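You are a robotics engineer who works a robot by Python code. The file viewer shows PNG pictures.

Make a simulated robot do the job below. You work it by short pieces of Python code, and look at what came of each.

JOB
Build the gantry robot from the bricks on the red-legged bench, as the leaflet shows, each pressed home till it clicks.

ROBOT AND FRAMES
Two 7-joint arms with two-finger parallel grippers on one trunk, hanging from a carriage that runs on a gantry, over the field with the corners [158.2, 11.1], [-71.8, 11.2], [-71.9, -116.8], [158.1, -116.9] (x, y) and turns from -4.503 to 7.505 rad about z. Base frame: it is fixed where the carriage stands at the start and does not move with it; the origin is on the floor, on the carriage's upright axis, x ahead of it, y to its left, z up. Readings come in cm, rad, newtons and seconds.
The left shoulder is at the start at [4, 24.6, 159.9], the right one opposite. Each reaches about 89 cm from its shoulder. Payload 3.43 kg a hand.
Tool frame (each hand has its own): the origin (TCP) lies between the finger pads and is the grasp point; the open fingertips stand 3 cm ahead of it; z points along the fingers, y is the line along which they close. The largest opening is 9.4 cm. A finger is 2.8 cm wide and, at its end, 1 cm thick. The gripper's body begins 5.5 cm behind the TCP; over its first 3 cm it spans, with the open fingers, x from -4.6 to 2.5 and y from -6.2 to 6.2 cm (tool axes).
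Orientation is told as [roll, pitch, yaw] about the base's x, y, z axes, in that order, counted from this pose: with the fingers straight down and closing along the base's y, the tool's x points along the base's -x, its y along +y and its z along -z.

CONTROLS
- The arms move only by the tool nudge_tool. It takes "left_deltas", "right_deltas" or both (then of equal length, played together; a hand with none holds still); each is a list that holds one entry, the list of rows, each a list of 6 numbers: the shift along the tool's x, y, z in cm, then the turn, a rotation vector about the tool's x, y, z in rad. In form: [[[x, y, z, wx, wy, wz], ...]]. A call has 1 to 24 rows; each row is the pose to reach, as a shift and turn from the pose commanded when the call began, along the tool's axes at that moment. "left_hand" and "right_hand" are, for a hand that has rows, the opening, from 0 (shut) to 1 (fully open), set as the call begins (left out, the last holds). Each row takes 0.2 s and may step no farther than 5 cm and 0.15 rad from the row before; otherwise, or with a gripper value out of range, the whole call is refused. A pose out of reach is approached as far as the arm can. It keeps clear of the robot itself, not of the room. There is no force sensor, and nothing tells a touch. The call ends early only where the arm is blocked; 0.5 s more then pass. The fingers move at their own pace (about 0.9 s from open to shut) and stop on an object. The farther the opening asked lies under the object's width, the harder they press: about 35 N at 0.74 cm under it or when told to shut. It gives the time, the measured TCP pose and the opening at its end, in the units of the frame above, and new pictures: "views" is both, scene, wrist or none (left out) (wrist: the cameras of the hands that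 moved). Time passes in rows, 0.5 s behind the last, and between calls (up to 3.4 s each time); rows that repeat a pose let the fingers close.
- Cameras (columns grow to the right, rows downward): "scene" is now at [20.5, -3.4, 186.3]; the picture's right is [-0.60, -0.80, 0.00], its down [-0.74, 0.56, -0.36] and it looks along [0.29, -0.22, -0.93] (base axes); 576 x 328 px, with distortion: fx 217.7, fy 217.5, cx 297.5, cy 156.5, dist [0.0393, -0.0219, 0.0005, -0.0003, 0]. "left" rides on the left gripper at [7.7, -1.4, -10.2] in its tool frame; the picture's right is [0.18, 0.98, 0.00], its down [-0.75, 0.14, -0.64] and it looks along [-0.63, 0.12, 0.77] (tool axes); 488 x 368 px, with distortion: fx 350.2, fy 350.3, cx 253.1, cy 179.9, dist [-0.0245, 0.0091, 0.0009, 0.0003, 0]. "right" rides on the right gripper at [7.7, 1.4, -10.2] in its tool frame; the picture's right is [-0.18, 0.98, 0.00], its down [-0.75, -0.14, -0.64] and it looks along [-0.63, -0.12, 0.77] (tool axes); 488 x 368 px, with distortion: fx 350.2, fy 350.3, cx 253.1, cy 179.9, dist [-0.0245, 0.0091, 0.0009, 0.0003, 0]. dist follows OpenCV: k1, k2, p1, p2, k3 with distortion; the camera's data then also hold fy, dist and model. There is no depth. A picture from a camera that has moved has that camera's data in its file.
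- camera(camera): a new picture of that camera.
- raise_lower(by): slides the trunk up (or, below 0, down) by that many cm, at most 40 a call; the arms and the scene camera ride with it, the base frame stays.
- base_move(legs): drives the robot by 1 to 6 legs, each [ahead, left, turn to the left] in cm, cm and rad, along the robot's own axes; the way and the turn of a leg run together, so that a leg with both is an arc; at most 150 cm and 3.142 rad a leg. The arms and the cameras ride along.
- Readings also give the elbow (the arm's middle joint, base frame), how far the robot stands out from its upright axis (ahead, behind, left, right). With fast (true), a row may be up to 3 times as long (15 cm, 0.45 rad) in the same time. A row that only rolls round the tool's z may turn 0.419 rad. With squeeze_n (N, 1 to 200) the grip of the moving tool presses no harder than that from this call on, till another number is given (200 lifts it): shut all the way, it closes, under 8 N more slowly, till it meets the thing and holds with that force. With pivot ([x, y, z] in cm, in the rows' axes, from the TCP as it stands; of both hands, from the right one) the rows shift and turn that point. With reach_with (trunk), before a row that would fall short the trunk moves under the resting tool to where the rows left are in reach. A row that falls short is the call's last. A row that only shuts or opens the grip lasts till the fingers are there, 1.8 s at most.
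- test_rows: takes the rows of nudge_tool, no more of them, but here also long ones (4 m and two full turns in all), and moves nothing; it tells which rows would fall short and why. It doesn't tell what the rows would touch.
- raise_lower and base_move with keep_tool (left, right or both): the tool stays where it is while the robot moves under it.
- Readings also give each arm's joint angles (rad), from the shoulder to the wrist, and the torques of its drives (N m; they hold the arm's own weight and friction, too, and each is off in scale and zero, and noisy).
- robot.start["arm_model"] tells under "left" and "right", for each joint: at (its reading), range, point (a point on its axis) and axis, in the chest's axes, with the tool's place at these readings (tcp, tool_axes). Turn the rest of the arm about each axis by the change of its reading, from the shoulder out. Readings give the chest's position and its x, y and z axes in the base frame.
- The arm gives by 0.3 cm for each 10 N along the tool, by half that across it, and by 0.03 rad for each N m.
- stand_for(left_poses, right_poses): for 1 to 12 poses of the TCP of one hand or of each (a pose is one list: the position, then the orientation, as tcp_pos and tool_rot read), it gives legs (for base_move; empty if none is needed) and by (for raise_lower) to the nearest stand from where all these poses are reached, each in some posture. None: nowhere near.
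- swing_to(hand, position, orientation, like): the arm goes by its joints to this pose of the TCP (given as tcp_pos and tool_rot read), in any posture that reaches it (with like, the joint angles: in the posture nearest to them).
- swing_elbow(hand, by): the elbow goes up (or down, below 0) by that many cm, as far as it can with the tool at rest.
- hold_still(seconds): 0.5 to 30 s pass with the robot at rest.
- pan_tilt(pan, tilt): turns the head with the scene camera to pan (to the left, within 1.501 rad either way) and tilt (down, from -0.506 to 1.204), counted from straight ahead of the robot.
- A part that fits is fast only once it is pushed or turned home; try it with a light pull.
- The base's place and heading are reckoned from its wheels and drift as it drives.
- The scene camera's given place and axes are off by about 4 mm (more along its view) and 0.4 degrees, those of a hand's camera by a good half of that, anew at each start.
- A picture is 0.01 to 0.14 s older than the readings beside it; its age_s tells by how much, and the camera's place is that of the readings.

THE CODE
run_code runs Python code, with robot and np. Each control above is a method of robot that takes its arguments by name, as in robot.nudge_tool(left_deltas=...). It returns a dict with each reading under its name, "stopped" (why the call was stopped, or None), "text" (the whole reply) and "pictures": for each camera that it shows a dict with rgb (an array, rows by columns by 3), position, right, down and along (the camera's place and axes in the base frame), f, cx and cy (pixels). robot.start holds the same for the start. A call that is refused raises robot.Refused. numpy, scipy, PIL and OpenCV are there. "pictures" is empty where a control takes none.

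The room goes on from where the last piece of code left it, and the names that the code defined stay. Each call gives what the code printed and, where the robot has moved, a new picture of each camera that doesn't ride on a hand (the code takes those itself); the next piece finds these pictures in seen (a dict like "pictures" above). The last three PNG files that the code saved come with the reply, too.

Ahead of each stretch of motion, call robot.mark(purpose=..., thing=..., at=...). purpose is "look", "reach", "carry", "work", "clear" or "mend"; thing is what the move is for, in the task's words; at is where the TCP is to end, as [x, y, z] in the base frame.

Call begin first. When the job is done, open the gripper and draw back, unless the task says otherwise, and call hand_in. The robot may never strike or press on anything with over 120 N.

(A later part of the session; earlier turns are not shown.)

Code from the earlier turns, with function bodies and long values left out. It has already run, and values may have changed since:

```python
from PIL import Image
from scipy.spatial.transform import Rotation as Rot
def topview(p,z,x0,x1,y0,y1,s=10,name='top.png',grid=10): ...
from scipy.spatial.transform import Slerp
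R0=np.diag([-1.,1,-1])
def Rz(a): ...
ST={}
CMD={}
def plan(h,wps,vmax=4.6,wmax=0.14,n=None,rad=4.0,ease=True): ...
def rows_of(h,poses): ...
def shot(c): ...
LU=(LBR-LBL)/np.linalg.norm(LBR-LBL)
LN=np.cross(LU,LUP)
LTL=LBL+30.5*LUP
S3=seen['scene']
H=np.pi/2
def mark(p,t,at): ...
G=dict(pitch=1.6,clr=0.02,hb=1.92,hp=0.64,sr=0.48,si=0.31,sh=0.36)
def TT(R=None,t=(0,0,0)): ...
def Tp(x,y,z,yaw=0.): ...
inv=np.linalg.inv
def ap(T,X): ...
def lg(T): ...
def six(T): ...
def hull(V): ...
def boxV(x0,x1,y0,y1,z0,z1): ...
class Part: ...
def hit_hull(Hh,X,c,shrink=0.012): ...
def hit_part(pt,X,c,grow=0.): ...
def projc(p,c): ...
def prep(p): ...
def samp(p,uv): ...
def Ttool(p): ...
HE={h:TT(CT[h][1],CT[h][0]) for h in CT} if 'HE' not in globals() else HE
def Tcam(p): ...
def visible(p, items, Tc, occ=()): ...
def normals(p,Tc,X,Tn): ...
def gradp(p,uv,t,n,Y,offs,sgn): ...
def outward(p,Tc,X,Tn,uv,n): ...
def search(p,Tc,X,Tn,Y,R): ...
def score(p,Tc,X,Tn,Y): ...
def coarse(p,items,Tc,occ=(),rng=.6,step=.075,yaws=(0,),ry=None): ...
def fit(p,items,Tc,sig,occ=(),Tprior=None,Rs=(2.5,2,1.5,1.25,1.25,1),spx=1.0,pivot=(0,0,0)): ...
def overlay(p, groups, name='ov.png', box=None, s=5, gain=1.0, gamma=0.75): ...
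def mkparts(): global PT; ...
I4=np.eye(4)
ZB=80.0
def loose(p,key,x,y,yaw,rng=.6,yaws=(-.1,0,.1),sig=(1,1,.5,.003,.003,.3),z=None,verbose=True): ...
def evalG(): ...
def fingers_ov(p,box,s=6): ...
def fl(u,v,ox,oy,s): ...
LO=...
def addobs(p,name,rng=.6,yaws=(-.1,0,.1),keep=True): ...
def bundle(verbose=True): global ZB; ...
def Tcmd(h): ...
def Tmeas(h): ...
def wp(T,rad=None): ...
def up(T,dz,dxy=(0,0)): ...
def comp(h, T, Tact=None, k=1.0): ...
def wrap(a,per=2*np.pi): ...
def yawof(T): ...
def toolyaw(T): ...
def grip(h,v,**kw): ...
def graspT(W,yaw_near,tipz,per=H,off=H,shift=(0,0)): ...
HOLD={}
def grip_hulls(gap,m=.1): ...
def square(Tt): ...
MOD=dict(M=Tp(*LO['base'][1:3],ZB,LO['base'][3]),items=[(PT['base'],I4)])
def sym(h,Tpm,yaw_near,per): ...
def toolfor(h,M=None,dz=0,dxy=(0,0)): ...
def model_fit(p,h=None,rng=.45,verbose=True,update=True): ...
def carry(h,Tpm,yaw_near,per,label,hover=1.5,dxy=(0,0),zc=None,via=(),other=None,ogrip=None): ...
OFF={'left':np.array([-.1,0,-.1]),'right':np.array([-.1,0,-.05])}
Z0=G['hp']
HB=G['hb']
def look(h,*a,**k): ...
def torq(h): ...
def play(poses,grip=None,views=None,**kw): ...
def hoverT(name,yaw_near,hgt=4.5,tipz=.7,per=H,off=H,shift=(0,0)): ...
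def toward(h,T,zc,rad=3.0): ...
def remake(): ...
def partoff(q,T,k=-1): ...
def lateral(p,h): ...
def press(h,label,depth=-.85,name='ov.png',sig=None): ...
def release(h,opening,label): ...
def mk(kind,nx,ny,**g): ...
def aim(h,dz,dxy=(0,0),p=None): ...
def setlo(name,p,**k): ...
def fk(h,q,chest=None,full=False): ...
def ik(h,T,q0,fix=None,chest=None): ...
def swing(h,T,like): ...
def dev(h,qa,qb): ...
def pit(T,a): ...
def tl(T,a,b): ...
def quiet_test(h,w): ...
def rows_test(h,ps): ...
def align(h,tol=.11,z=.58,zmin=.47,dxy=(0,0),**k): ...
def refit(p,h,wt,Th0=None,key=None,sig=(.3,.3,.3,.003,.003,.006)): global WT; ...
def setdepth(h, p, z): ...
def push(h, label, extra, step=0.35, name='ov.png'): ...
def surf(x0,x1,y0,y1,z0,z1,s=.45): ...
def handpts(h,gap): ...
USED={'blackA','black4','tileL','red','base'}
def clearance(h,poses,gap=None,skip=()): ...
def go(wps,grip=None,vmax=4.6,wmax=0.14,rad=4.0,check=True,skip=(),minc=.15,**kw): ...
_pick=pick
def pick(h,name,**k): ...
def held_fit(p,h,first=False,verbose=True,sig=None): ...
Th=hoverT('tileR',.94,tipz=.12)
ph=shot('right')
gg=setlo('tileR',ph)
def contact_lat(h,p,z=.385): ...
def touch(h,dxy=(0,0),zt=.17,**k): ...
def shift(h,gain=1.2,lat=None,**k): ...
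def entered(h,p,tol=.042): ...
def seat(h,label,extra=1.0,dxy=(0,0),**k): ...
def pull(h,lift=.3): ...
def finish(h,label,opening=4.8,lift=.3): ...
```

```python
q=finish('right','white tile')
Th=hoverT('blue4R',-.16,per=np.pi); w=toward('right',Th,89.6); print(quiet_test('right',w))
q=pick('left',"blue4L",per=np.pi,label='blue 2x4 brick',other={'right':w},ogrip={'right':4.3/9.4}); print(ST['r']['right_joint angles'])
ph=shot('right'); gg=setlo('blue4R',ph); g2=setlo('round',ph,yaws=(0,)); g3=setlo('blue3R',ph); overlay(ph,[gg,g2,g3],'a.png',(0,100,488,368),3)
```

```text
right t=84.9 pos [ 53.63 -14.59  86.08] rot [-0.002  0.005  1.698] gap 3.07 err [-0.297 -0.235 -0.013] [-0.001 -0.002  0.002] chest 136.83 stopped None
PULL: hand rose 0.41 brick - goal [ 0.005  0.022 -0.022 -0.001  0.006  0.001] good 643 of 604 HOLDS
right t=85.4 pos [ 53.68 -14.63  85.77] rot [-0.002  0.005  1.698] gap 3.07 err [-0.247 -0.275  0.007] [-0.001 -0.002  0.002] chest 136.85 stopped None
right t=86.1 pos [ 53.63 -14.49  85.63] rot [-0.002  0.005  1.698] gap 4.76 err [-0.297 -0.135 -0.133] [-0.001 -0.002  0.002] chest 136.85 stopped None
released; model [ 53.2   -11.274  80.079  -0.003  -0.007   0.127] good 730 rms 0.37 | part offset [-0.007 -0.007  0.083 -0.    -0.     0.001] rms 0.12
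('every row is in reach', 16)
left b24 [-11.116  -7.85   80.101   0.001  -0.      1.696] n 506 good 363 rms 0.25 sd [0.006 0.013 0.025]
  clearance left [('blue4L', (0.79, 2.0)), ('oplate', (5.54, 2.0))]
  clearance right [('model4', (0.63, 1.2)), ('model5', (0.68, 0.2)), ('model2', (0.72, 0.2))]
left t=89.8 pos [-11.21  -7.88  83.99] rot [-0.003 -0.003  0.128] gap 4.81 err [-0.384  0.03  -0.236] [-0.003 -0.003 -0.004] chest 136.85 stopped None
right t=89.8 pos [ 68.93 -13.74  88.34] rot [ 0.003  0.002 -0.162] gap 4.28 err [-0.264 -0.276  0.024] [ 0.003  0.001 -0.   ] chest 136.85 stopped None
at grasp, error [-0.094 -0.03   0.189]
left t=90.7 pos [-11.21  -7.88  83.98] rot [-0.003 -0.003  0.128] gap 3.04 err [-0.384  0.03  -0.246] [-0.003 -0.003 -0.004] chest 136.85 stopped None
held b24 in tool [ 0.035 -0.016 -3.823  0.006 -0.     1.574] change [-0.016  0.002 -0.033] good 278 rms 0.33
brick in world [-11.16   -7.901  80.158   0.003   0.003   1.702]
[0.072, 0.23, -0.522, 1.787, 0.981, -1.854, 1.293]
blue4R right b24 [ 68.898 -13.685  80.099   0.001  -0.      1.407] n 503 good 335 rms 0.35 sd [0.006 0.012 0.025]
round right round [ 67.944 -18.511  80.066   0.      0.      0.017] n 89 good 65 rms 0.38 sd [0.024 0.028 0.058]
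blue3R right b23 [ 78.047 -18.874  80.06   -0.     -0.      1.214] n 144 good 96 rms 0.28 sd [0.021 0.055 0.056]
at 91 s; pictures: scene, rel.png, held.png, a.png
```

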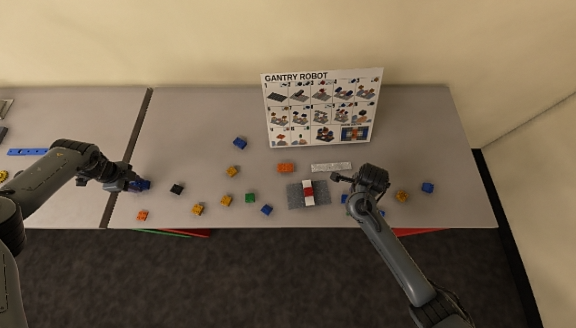

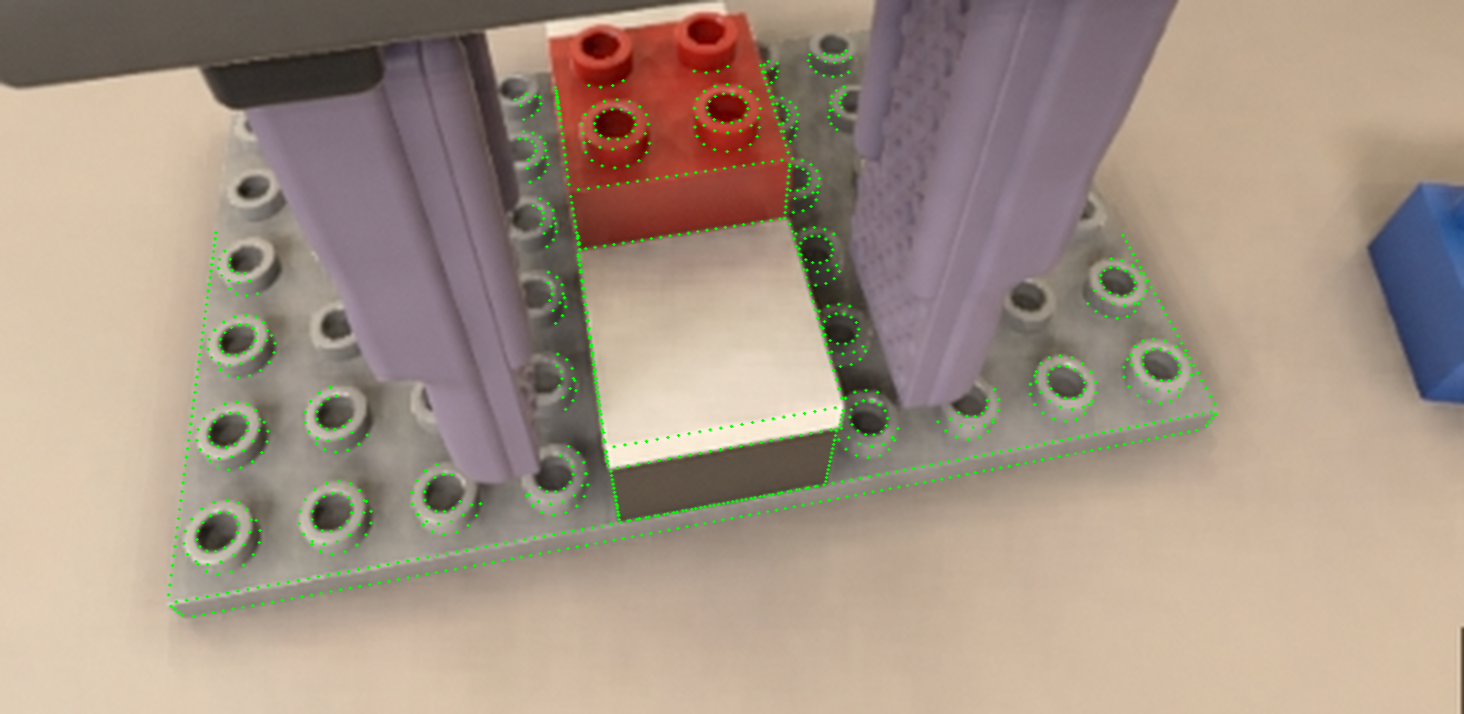

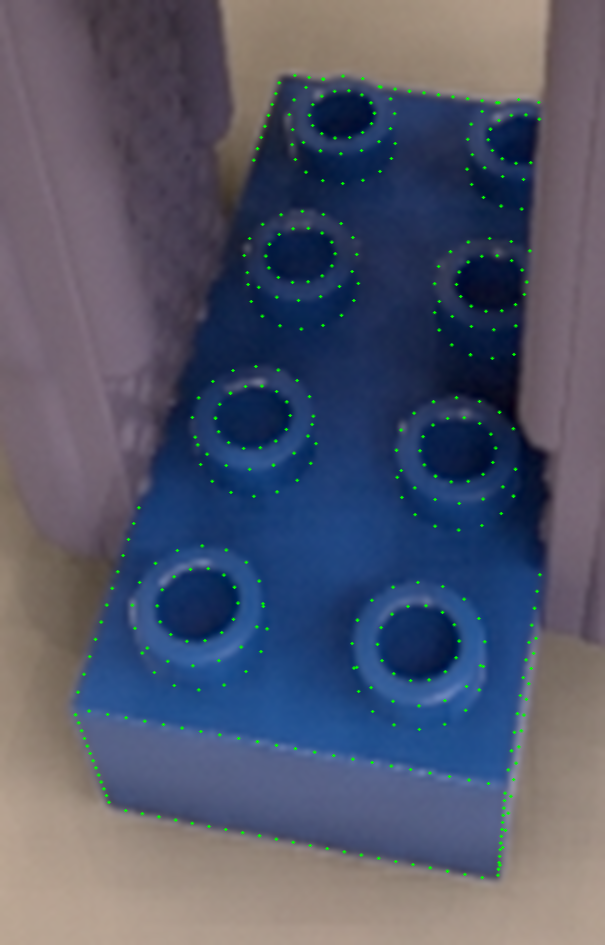

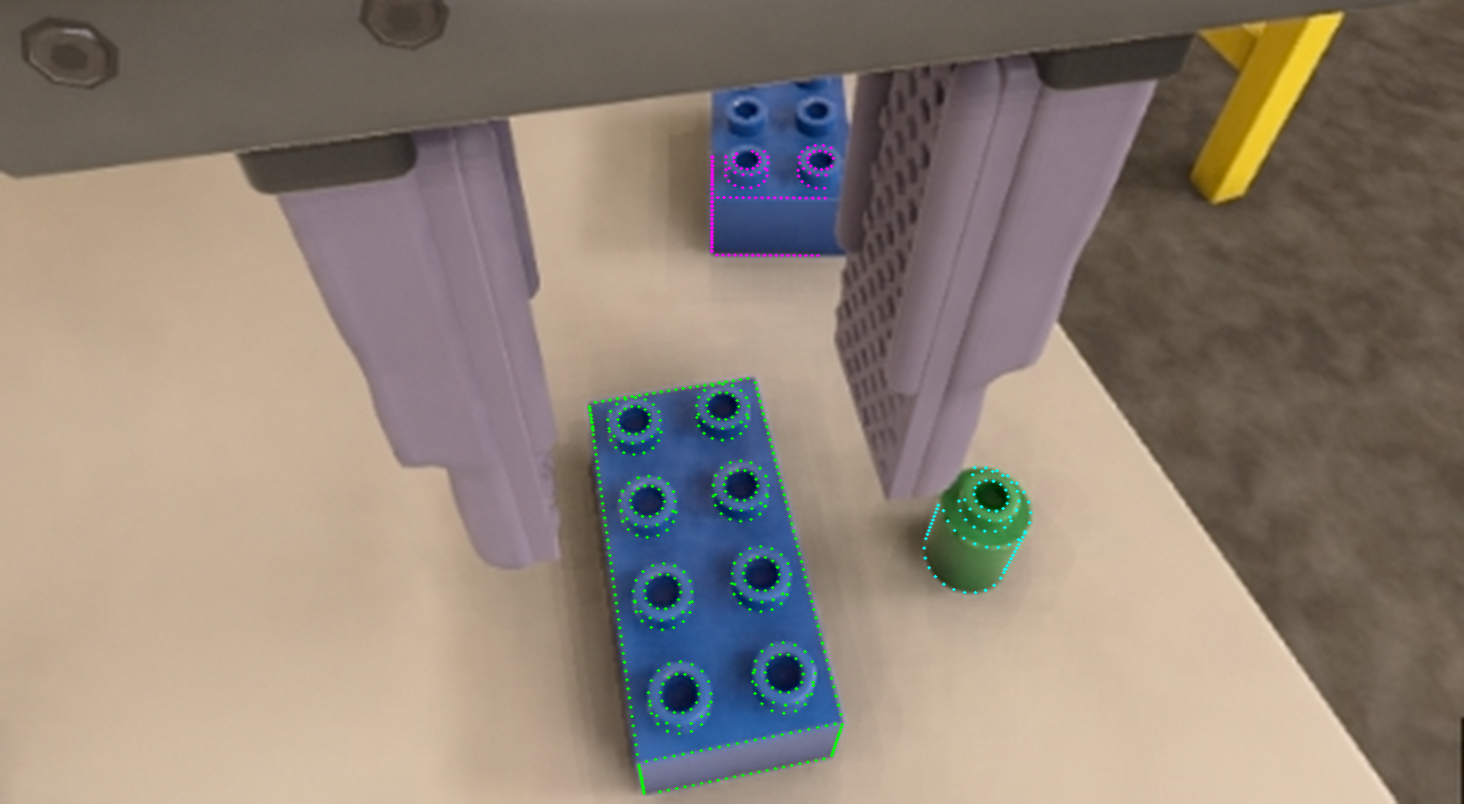

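```python
q=pick('right','blue4R',p=ph,per=np.pi,label='blue 2x4 brick')
carry('right',Tp(6.4,0,Z0),H,np.pi,'blue 2x4 brick',hover=1.15,zc=87.3)
p=look('right',rng=.6); print(ST['r']['right_joint angles'])
```

```text
right b24 [ 68.898 -13.686  80.098   0.001  -0.      1.407] n 503 good 337 rms 0.35 sd [0.006 0.012 0.025]
  clearance right [('round', (0.22, 2.0)), ('blue4R', (0.5, 2.0)), ('model0', (5.48, 2.0))]
right t=91.6 pos [ 68.75 -13.56  83.76] rot [ 0.003  0.002 -0.161] gap 4.28 err [-0.381 -0.201 -0.014] [0.003 0.001 0.004] chest 136.85 stopped None
at grasp, error [-0.148  0.126 -0.038]
right t=92.5 pos [ 68.77 -13.57  83.76] rot [ 0.003  0.002 -0.161] gap 3.03 err [-0.361 -0.211 -0.014] [0.003 0.001 0.004] chest 136.85 stopped None
held b24 in tool [ 0.05   0.035 -3.676 -0.     0.     1.569] change [0.035 0.03  0.004] good 271 rms 0.35
brick in world [ 68.82  -13.532  80.084   0.002  -0.003   1.408]
  clearance right [('model0', (0.75, 16.0)), ('round', (0.98, 0.2)), ('model4', (1.47, 16.0))]
right t=96.1 pos [ 59.44 -10.55  85.74] rot [-0.001  0.003  1.699] gap 3.03 err [-0.39  -0.281  0.158] [-0.003 -0.002 -0.   ] chest 136.85 stopped None
held b24 in tool [ 0.037  0.042 -3.659  0.     0.     1.569] change [0.007 0.014 0.017] good 269 rms 0.34
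model [ 53.302 -11.403  80.178  -0.002  -0.004   0.126] n 863 good 559 rms 0.35 sd [0.005 0.007 0.01  0.001 0.001 0.001]
>>> brick - goal (model axes) [-0.235  0.101  1.24  -0.001  0.002  0.001]
[0.096, -0.009, -0.421, 1.602, 0.232, -1.7, 0.061]
at 96 s; pictures: scene, held.png, ov.png
```

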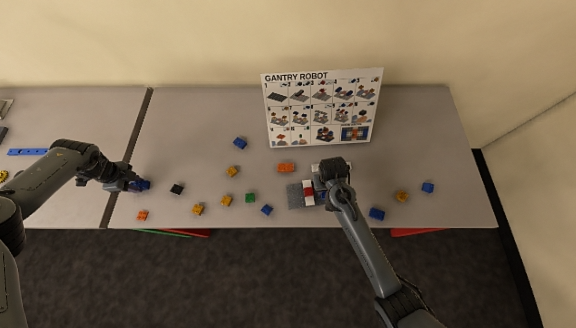

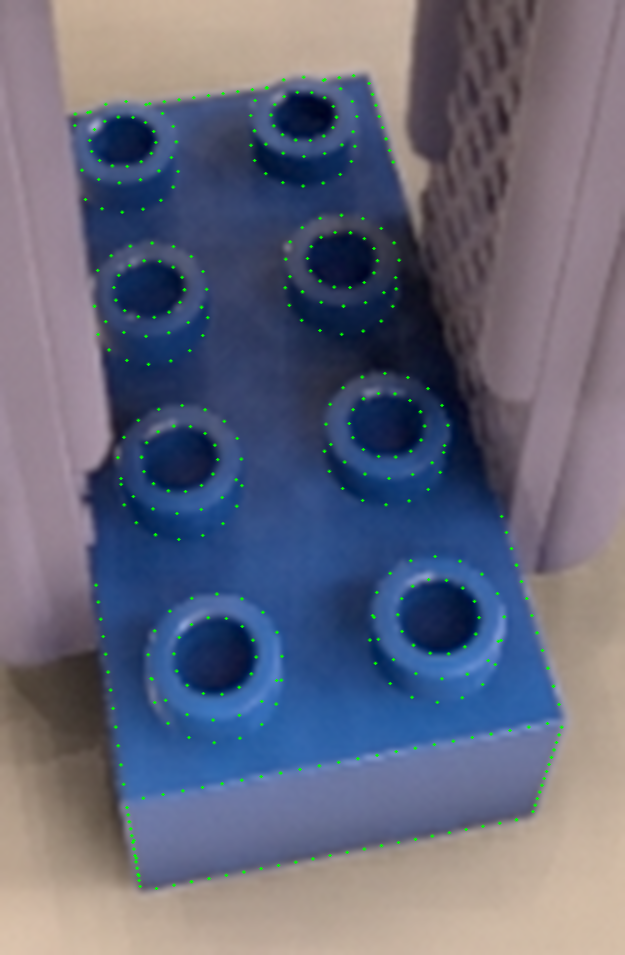

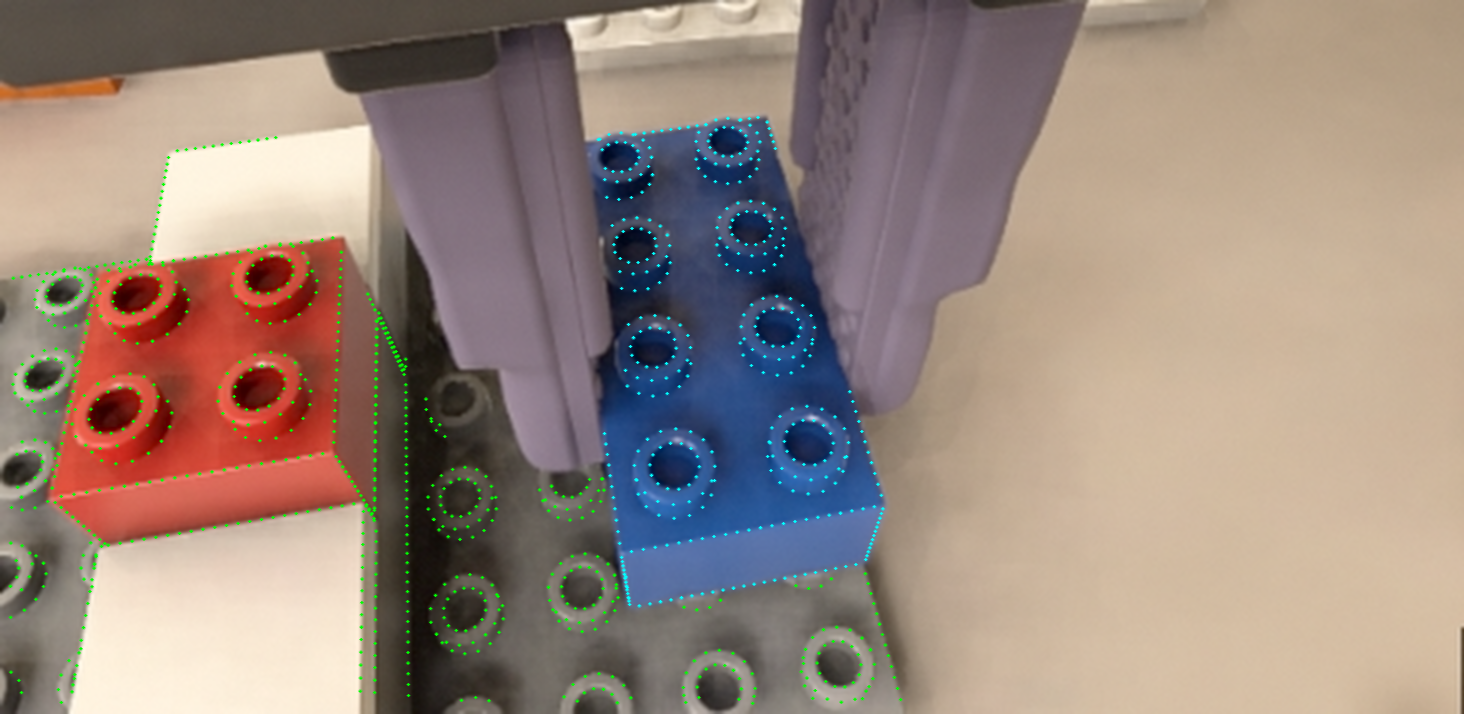

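```python
p=seat('right','blue 2x4 brick',1.15)
```

```text
right t=97.0 pos [ 59.8  -10.67  84.72] rot [0.001 0.001 1.7  ] gap 3.03 err [-0.278 -0.332  0.208] [-0.001  0.001  0.002] chest 136.88 stopped None
held b24 in tool [ 0.039  0.04  -3.663 -0.     0.     1.57 ] change [-0.001 -0.003 -0.003] good 285 rms 0.28
model [ 53.267 -11.441  79.967   0.     -0.006   0.126] n 743 good 491 rms 0.35 sd [0.006 0.009 0.011 0.002 0.002 0.001]
>>> brick - goal (model axes) [ 0.139 -0.018  0.414 -0.001  0.006  0.002]
    in contact: lateral [ 0.143 -0.001] torque change [-2.86  0.28 -0.29 -4.03 -0.25  0.78 -0.07]
right t=97.8 pos [ 59.76 -10.56  84.82] rot [-0.001  0.002  1.701] gap 3.03 err [-0.149 -0.201  0.308] [-0.002 -0.002  0.003] chest 136.86 stopped None
held b24 in tool [ 0.037  0.041 -3.659 -0.     0.     1.569] change [0.001 0.003 0.004] good 282 rms 0.29
model [ 53.321 -11.383  80.067  -0.001  -0.005   0.128] n 749 good 501 rms 0.35 sd [0.006 0.009 0.011 0.002 0.002 0.001]
>>> brick - goal (model axes) [ 0.059  0.023  0.422 -0.001  0.003  0.001]
    in contact: lateral [0.063 0.045] torque change [-2.39 -0.6  -0.7  -3.1  -0.21  0.35 -0.02]
right t=98.6 pos [ 59.59 -10.71  84.77] rot [-0.003  0.001  1.698] gap 3.03 err [-0.25  -0.288  0.258] [-0.001 -0.003 -0.   ] chest 136.86 stopped None
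held b24 in tool [ 0.037  0.042 -3.659 -0.     0.     1.569] change [0.001 0.    0.   ] good 274 rms 0.32
model [ 53.23  -11.454  80.077  -0.001  -0.006   0.123] n 764 good 499 rms 0.37 sd [0.006 0.008 0.01  0.002 0.002 0.001]
>>> brick - goal (model axes) [-0.022 -0.011  0.354 -0.     0.003  0.002]
    in contact: lateral [-0.025 -0.03 ] torque change [-0.93 -0.32 -0.12 -2.33 -0.2   0.32 -0.09]
right t=99.7 pos [ 59.63 -10.73  84.44] rot [-0.003  0.003  1.698] gap 3.03 err [-0.21  -0.308  1.078] [-0.003 -0.004 -0.   ] chest 136.88 stopped None
held b24 in tool [ 0.04   0.039 -3.66  -0.001  0.001  1.57 ] change [-0.003 -0.003 -0.001] good 279 rms 0.28
model [ 53.274 -11.485  80.097  -0.001  -0.007   0.123] n 725 good 483 rms 0.36 sd [0.006 0.009 0.011 0.002 0.002 0.001]
>>> brick - goal (model axes) [-0.022 -0.004 -0.004 -0.002  0.004  0.003]
torque change [-5.72  3.08 -0.65 -6.98  0.13  1.28  0.13]
at 100 s; pictures: scene, ov.png
```

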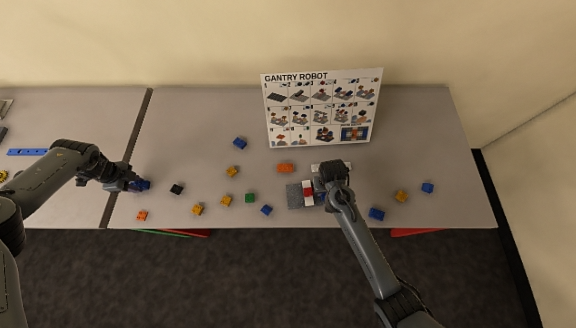

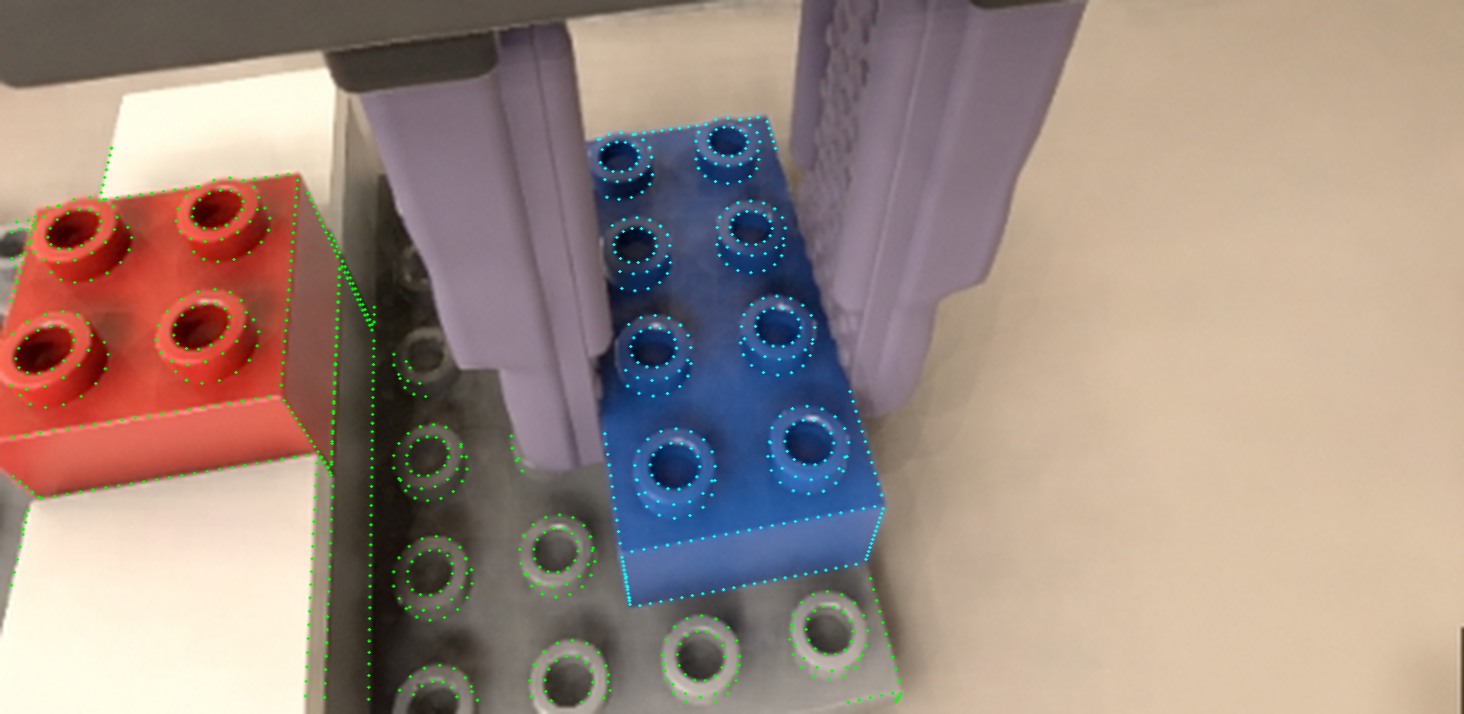

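```python
_carry=carry
def carry(h,Tpm,yaw_near,per,label,hover=1.15,dxy=(0,0),**k):
    HOLD[h]['dxy']=np.array(dxy,float); return _carry(h,Tpm,yaw_near,per,label,hover=hover,dxy=dxy,**k)
def seat(h,label,extra=1.0,dxy=(0,0),keep=.55,**k):
    dev=HOLD[h]['p']['d'][:2]-HOLD[h]['dxy']
    p=touch(h,np.array(dxy)+np.clip(keep*dev,-.14,.14),**k)
    for i in range(3):
        if entered(h,p): break
        assert p['d'][2]<.55,'stands too high'
        p=shift(h,**k)
    assert entered(h,p),'not on the studs'
    return push(h,label,extra)
q=finish('right','blue 2x4 brick',opening=4.5)
Th=hoverT('yelR',.83); w=toward('right',Th,88.6); print(quiet_test('right',w))
OFF['left']=np.array([-.22,-.02,-.28]); OFF['right']=np.array([-.27,-.27,0])
carry('left',Tp(-6.4,0,Z0),H,np.pi,'blue 2x4 brick',zc=88.4,other={'right':w},ogrip={'right':4.7/9.4})
p=look('left',rng=.6); print(ST['r']['left_joint angles'])
```

```text
right t=100.7 pos [ 59.5  -10.73  84.68] rot [-0.004  0.002  1.7  ] gap 3.03 err [-0.34  -0.308  0.038] [-0.001 -0.005  0.002] chest 136.84 stopped None
PULL: hand rose 0.24 brick - goal [-0.028 -0.002 -0.016 -0.002  0.007  0.004] good 480 of 483 HOLDS
right t=101.4 pos [ 59.55 -10.57  84.44] rot [0.001 0.002 1.698] gap 3.03 err [-0.29  -0.148  0.128] [-0.002  0.    -0.   ] chest 136.86 stopped None
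right t=102.4 pos [ 59.48 -10.69  84.45] rot [0.002 0.002 1.7  ] gap 4.54 err [-0.36  -0.268  0.138] [-0.002  0.001  0.002] chest 136.85 stopped None
released; model [ 53.093 -11.461  80.21   -0.003  -0.005   0.126] good 697 rms 0.35 | part offset [-0.005 -0.005 -0.005 -0.    -0.     0.   ] rms 0.36
('every row is in reach', 9)
  clearance left [('model0', (0.75, 16.0)), ('model4', (1.44, 16.0)), ('model5', (1.87, 16.0))]
  clearance right [('model6', (0.52, 0.6)), ('model0', (0.68, 0.2)), ('model4', (0.82, 0.2))]
left t=106.0 pos [ 46.55 -12.38  85.71] rot [-0.001 -0.005  1.694] gap 3.04 err [-0.404 -0.071 -0.248] [-0.001 -0.001 -0.   ] chest 136.76 stopped None
right t=106.0 pos [ 88.45 -12.11  88.31] rot [-0.001  0.005  0.847] gap 4.73 err [-0.192 -0.188 -0.006] [-0.004  0.003  0.004] chest 136.76 stopped None
held b24 in tool [ 0.035 -0.013 -3.825  0.006  0.001  1.573] change [ 0.003  0.001 -0.002] good 275 rms 0.33
model [ 53.111 -11.365  80.054  -0.001  -0.003   0.129] n 1107 good 704 rms 0.33 sd [0.004 0.006 0.009 0.001 0.001 0.001]
>>> brick - goal (model axes) [-0.215 -0.112  1.208  0.     0.001 -0.004]
[1.084, 0.216, -1.672, 1.386, -1.265, -0.433, 2.817]
at 106 s; pictures: scene, rel.png, ov.png
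```

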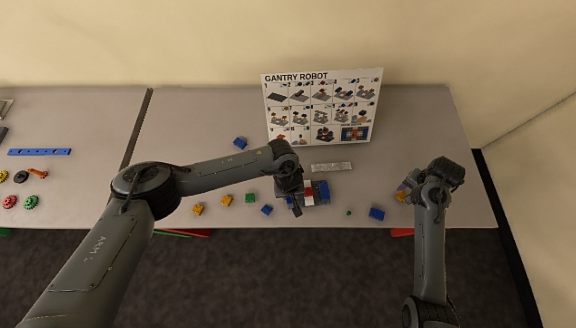

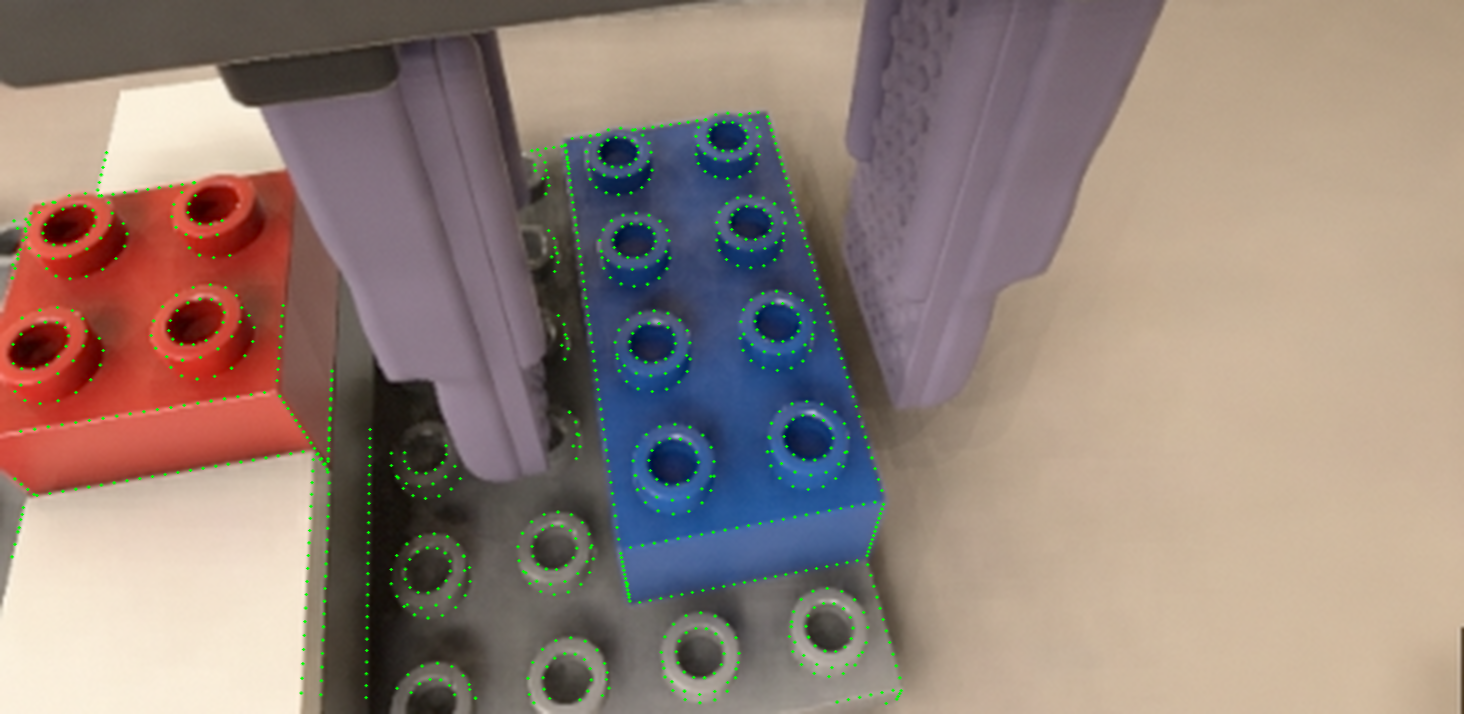

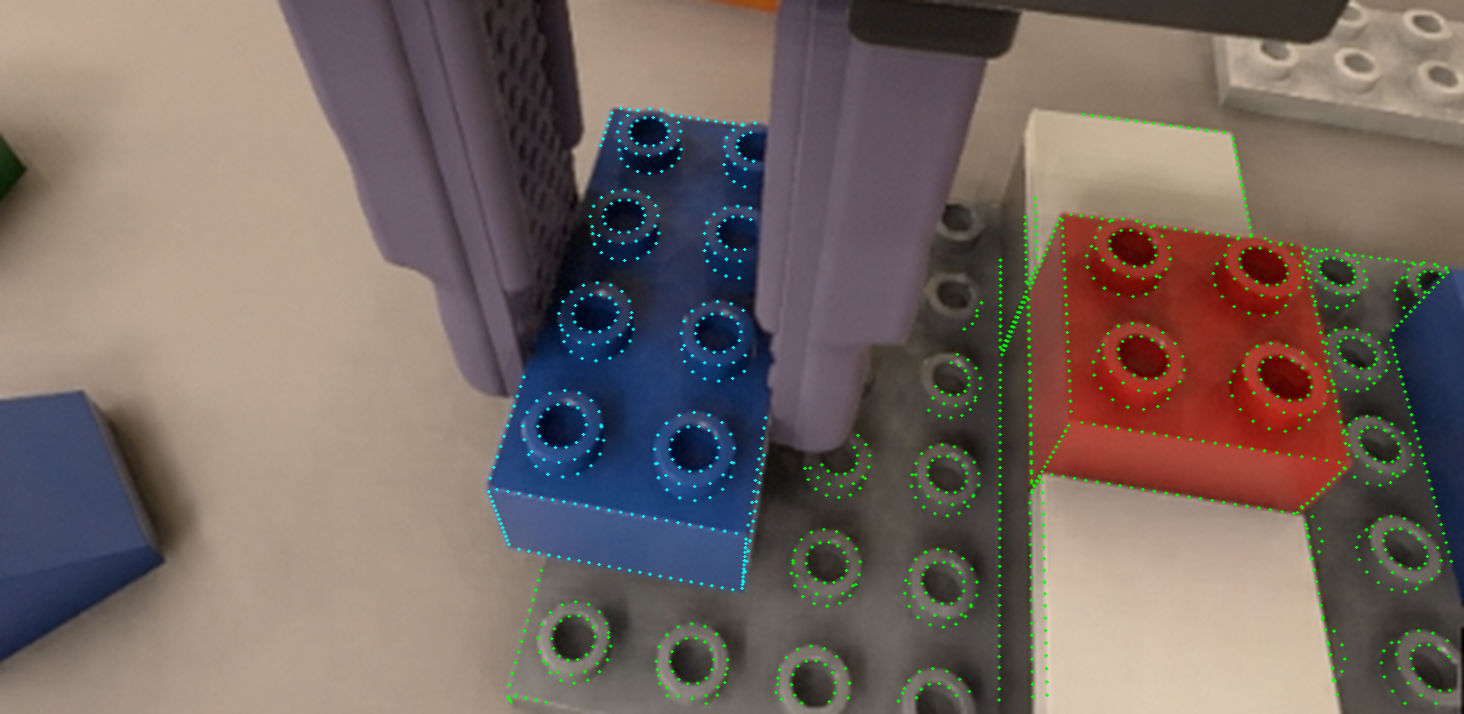

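```python
r=robot.camera(camera='left'); print(r['text'])
p=look('left',None,rng=.3); print(p['age_s'])
```

```text
taken
held b24 in tool [ 0.034 -0.014 -3.823  0.006  0.001  1.573] change [-0.     0.001  0.002] good 274 rms 0.33
model [ 53.111 -11.366  80.054  -0.001  -0.003   0.129] n 1107 good 695 rms 0.33 sd [0.004 0.006 0.009 0.001 0.001 0.001]
>>> brick - goal (model axes) [-0.214 -0.113  1.209  0.     0.001 -0.004]
0.108
at 106 s; pictures: none, as the robot has not moved
```

```python
p=seat('left','blue 2x4 brick',1.15)
```

```text
left t=106.8 pos [ 46.75 -12.28  84.88] rot [-0.003 -0.002  1.688] gap 3.04 err [-0.296 -0.034 -0.039] [-0.004 -0.003 -0.01 ] chest 136.78 stopped None
held b24 in tool [ 0.031 -0.014 -3.819  0.006  0.001  1.573] change [-0.001  0.003  0.004] good 264 rms 0.35
model [ 53.173 -11.41   79.992  -0.002  -0.      0.127] n 1035 good 652 rms 0.32 sd [0.004 0.006 0.008 0.001 0.001 0.001]
>>> brick - goal (model axes) [-0.055 -0.011  0.431 -0.002 -0.004 -0.008]
    in contact: lateral [-0.061  0.019] torque change [-2.64 -0.34 -0.86 -2.18  0.28 -0.2   0.06]
left t=107.6 pos [ 46.82 -12.23  84.91] rot [-0.003 -0.004  1.703] gap 3.04 err [-0.302  0.029 -0.009] [-0.002 -0.003 -0.003] chest 136.74 stopped None
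held b24 in tool [ 0.035 -0.012 -3.825  0.006  0.001  1.573] change [ 0.002 -0.004 -0.006] good 265 rms 0.35
model [ 53.17  -11.313  80.094  -0.001  -0.001   0.135] n 1033 good 634 rms 0.32 sd [0.004 0.006 0.008 0.001 0.001 0.001]
>>> brick - goal (model axes) [ 0.01  -0.004  0.361 -0.001 -0.002 -0.001]
    in contact: lateral [ 0.013 -0.02 ] torque change [-2.34  0.63 -0.64 -1.51  0.28 -0.17  0.05]
left t=108.6 pos [ 46.93 -12.14  84.56] rot [0.    0.    1.703] gap 3.04 err [-0.192  0.119  0.791] [-0.006 -0.001 -0.003] chest 136.76 stopped None
held b24 in tool [ 0.035 -0.012 -3.822  0.006  0.001  1.572] change [ 0.    -0.     0.003] good 267 rms 0.34
model [ 53.264 -11.238  80.074  -0.002  -0.001   0.135] n 1015 good 627 rms 0.34 sd [0.004 0.006 0.008 0.001 0.001 0.001]
>>> brick - goal (model axes) [ 0.014 -0.006  0.028 -0.004  0.    -0.001]
torque change [-5.16  0.51 -3.39 -4.15  0.99 -0.86  0.07]
at 109 s; pictures: scene, ov.png
```

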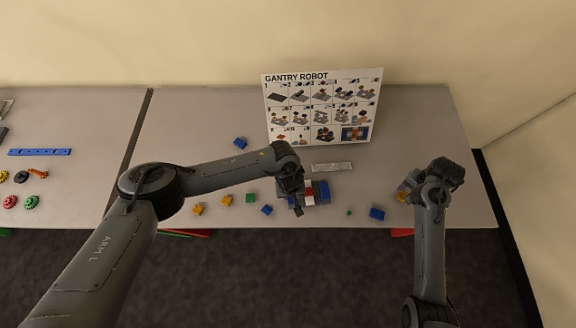

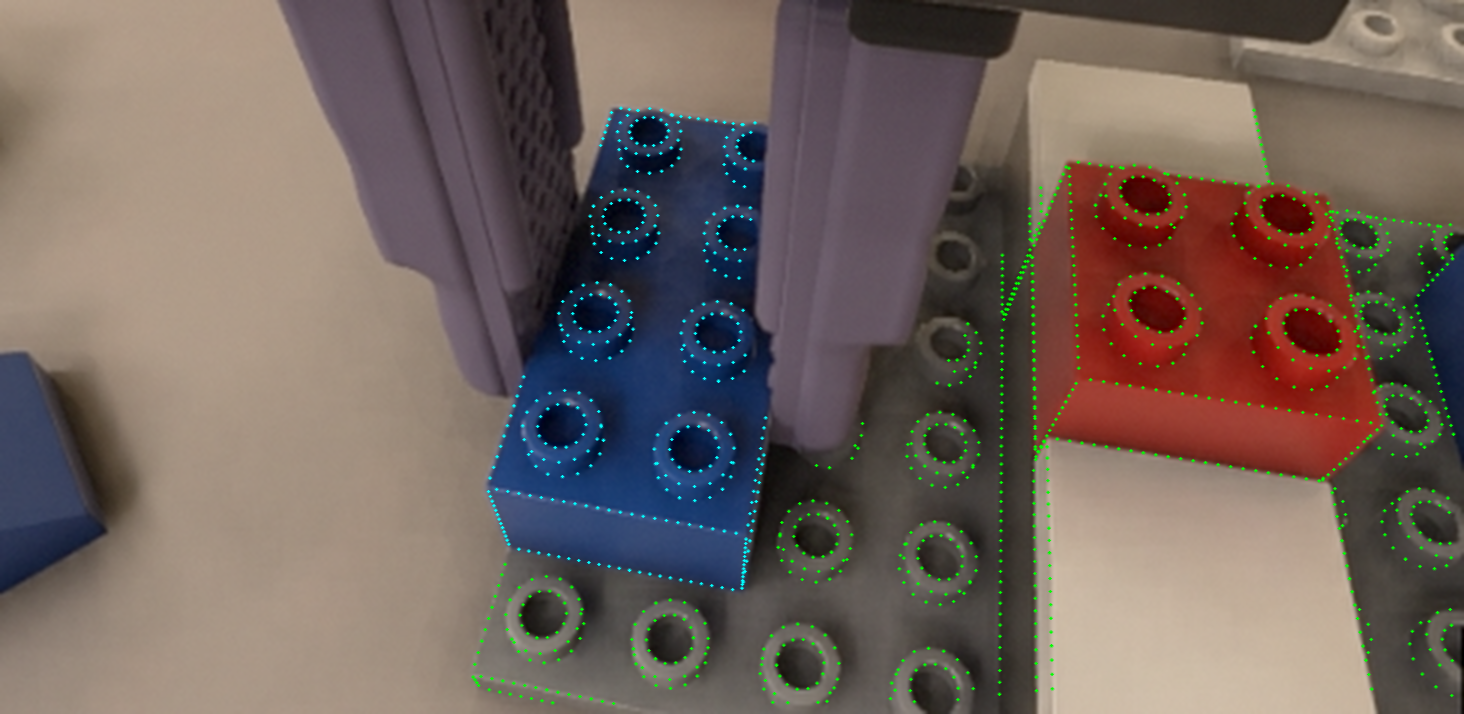

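```python
import functools
seat=functools.partial(seat,keep=.42)
W,gg,inf=loose(p,'slope',37.9,-17.2,.95,1.0,(-.3,-.2,-.1,0,.1,.2,.3),sig=(1,1,.06,.002,.002,.3)); ims=overlay(p,[gg],None,(0,200,130,368),4)
a=topview(S3,82,8,44,-23,-8,25,None,5); b=topview(seen['scene'],82,8,44,-23,-8,25,None,5); im=np.vstack([a,b]); 
Image.fromarray(np.hstack([im,np.pad(ims,((0,im.shape[0]-ims.shape[0]),(0,0),(0,0)))])).save('top.png')
q=finish('left','blue 2x4 brick',opening=4.6)
```

```text
left slope [ 38.052 -17.147  80.065  -0.      0.      0.964] n 69 good 31 rms 0.36 sd [0.016 0.045 0.059]
left t=109.4 pos [ 46.8  -12.21  84.86] rot [-0.002 -0.005  1.707] gap 3.04 err [-0.322  0.049 -0.189] [-0.001 -0.002  0.001] chest 136.71 stopped None
PULL: hand rose 0.30 brick - goal [ 0.013 -0.007  0.028 -0.003  0.    -0.001] good 637 of 627 HOLDS
left t=109.9 pos [ 46.76 -12.28  84.56] rot [-0.002 -0.003  1.707] gap 3.04 err [-0.362 -0.021 -0.159] [-0.003 -0.002  0.001] chest 136.74 stopped None
left t=110.6 pos [ 46.87 -12.23  84.51] rot [-0.002 -0.003  1.707] gap 4.63 err [-0.252  0.029 -0.209] [-0.003 -0.002  0.001] chest 136.73 stopped None
released; model [ 53.218 -11.273  80.122  -0.001  -0.001   0.138] good 886 rms 0.34 | part offset [ 0.007  0.004  0.017 -0.001  0.     0.   ] rms 0.30
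at 111 s; pictures: scene, top.png, rel.png
```

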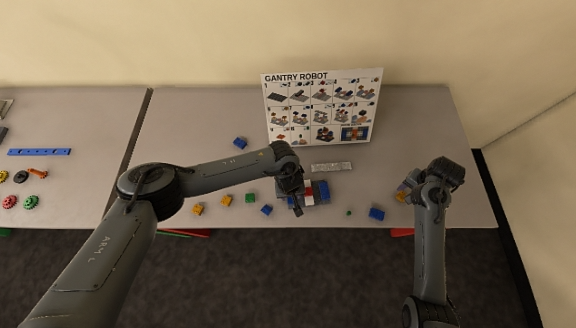

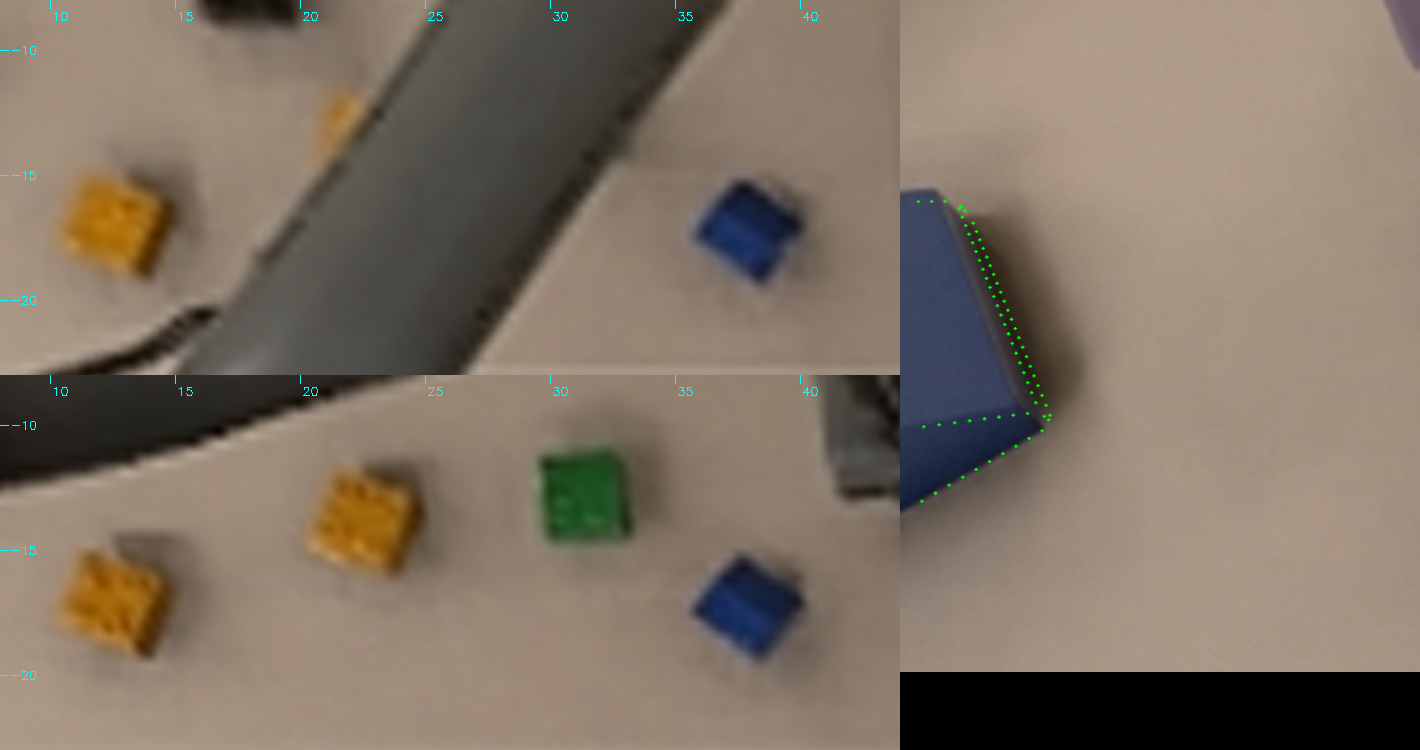

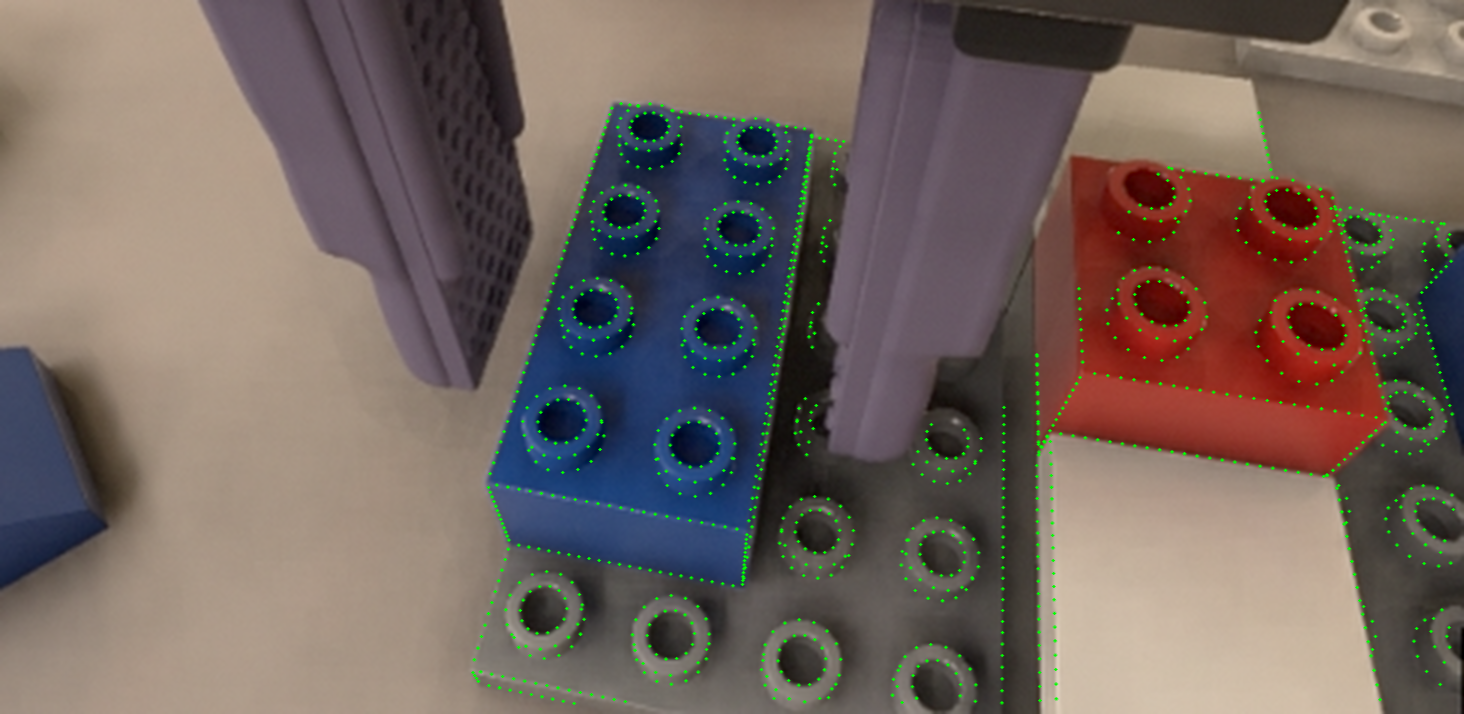

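```python
LO['slopeL'][1:]=[37.95,-17.2,.93]; LO['yelC'][1:]=[22.6,-14.0,-.33]; LO['yelB'][1:]=[12.6,-17.3,-.33]
OFF['left']=np.array([-.27,0,-.24])
Th=hoverT('yelC',1.24); w=toward('left',Th,88.6)
q=pick('right','yelR',label='yellow 2x2 brick',other={'left':w})
phL=shot('left'); gg=setlo('yelC',phL); g2=setlo('green',phL); g3=setlo('yelB',phL); overlay(phL,[gg,g2,g3],'a.png',(0,100,488,368),3)
carry('right',Tp(6.4,0,Z0+HB),H,H,'yellow 2x2 brick',zc=88.6)
p=look('right',rng=.6); print(ST['r']['right_joint angles'])
```

```text
right b22 [ 88.312 -12.147  80.08   -0.      0.      0.837] n 304 good 198 rms 0.41 sd [0.019 0.008 0.041]
  clearance right [('yelR', (0.76, 2.0)), ('slopeR', (6.24, 2.0)), ('blue3R', (8.09, 2.0))]
  clearance left [('model7', (0.6, 0.6)), ('model4', (0.71, 0.2)), ('model0', (0.81, 0.2))]
right t=112.7 pos [ 88.33 -12.23  83.6 ] rot [0.    0.002 0.839] gap 4.73 err [-0.235 -0.271 -0.096] [-0.001  0.001  0.006] chest 136.67 stopped None
left t=112.7 pos [ 22.63 -14.12  88.41] rot [-0.001 -0.003  1.24 ] gap 4.63 err [-0.24  -0.12  -0.096] [ 0.003 -0.002 -0.001] chest 136.67 stopped None
at grasp, error [ 0.018 -0.083 -0.18 ]
right t=113.6 pos [ 88.32 -12.22  83.6 ] rot [0.    0.002 0.839] gap 3.05 err [-0.245 -0.261 -0.096] [-0.001  0.001  0.006] chest 136.67 stopped None
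held b22 in tool [-0.015  0.043 -3.504  0.001 -0.002 -0.002] change [-0.046  0.043  0.106] good 157 rms 0.41
brick in world [ 88.274 -12.208  80.096   0.001  -0.      0.837]
yelC left b22 [ 22.603 -14.071  80.056  -0.     -0.     -0.344] n 328 good 227 rms 0.38 sd [0.008 0.018 0.039]
green left b22 [ 31.286 -12.971  80.092  -0.      0.      0.08 ] n 271 good 181 rms 0.24 sd [0.028 0.021 0.043]
yelB left b22 [ 12.547 -17.232  80.076   0.     -0.     -0.347] n 70 good 43 rms 0.47 sd [0.039 0.016 0.059]
  clearance right [('model6', (0.75, 10.0)), ('model4', (1.85, 10.0)), ('model3', (2.47, 10.0))]
right t=116.0 pos [ 59.52 -10.4   87.11] rot [0.002 0.002 1.713] gap 3.05 err [-0.345 -0.304 -0.17 ] [-0.     0.003  0.003] chest 136.67 stopped None
held b22 in tool [-0.046  0.043 -3.465  0.    -0.001 -0.002] change [-0.031  0.001  0.039] good 137 rms 0.45
model [ 53.127 -11.281  80.038  -0.002  -0.007   0.132] n 1134 good 723 rms 0.37 sd [0.005 0.006 0.01  0.001 0.001 0.001]
>>> brick - goal (model axes) [ 0.027 -0.025  1.005  0.001  0.009  0.009]
[0.096, -0.01, -0.403, 1.642, 0.195, -1.738, 0.07]
at 116 s; pictures: scene, held.png, a.png, ov.png
```

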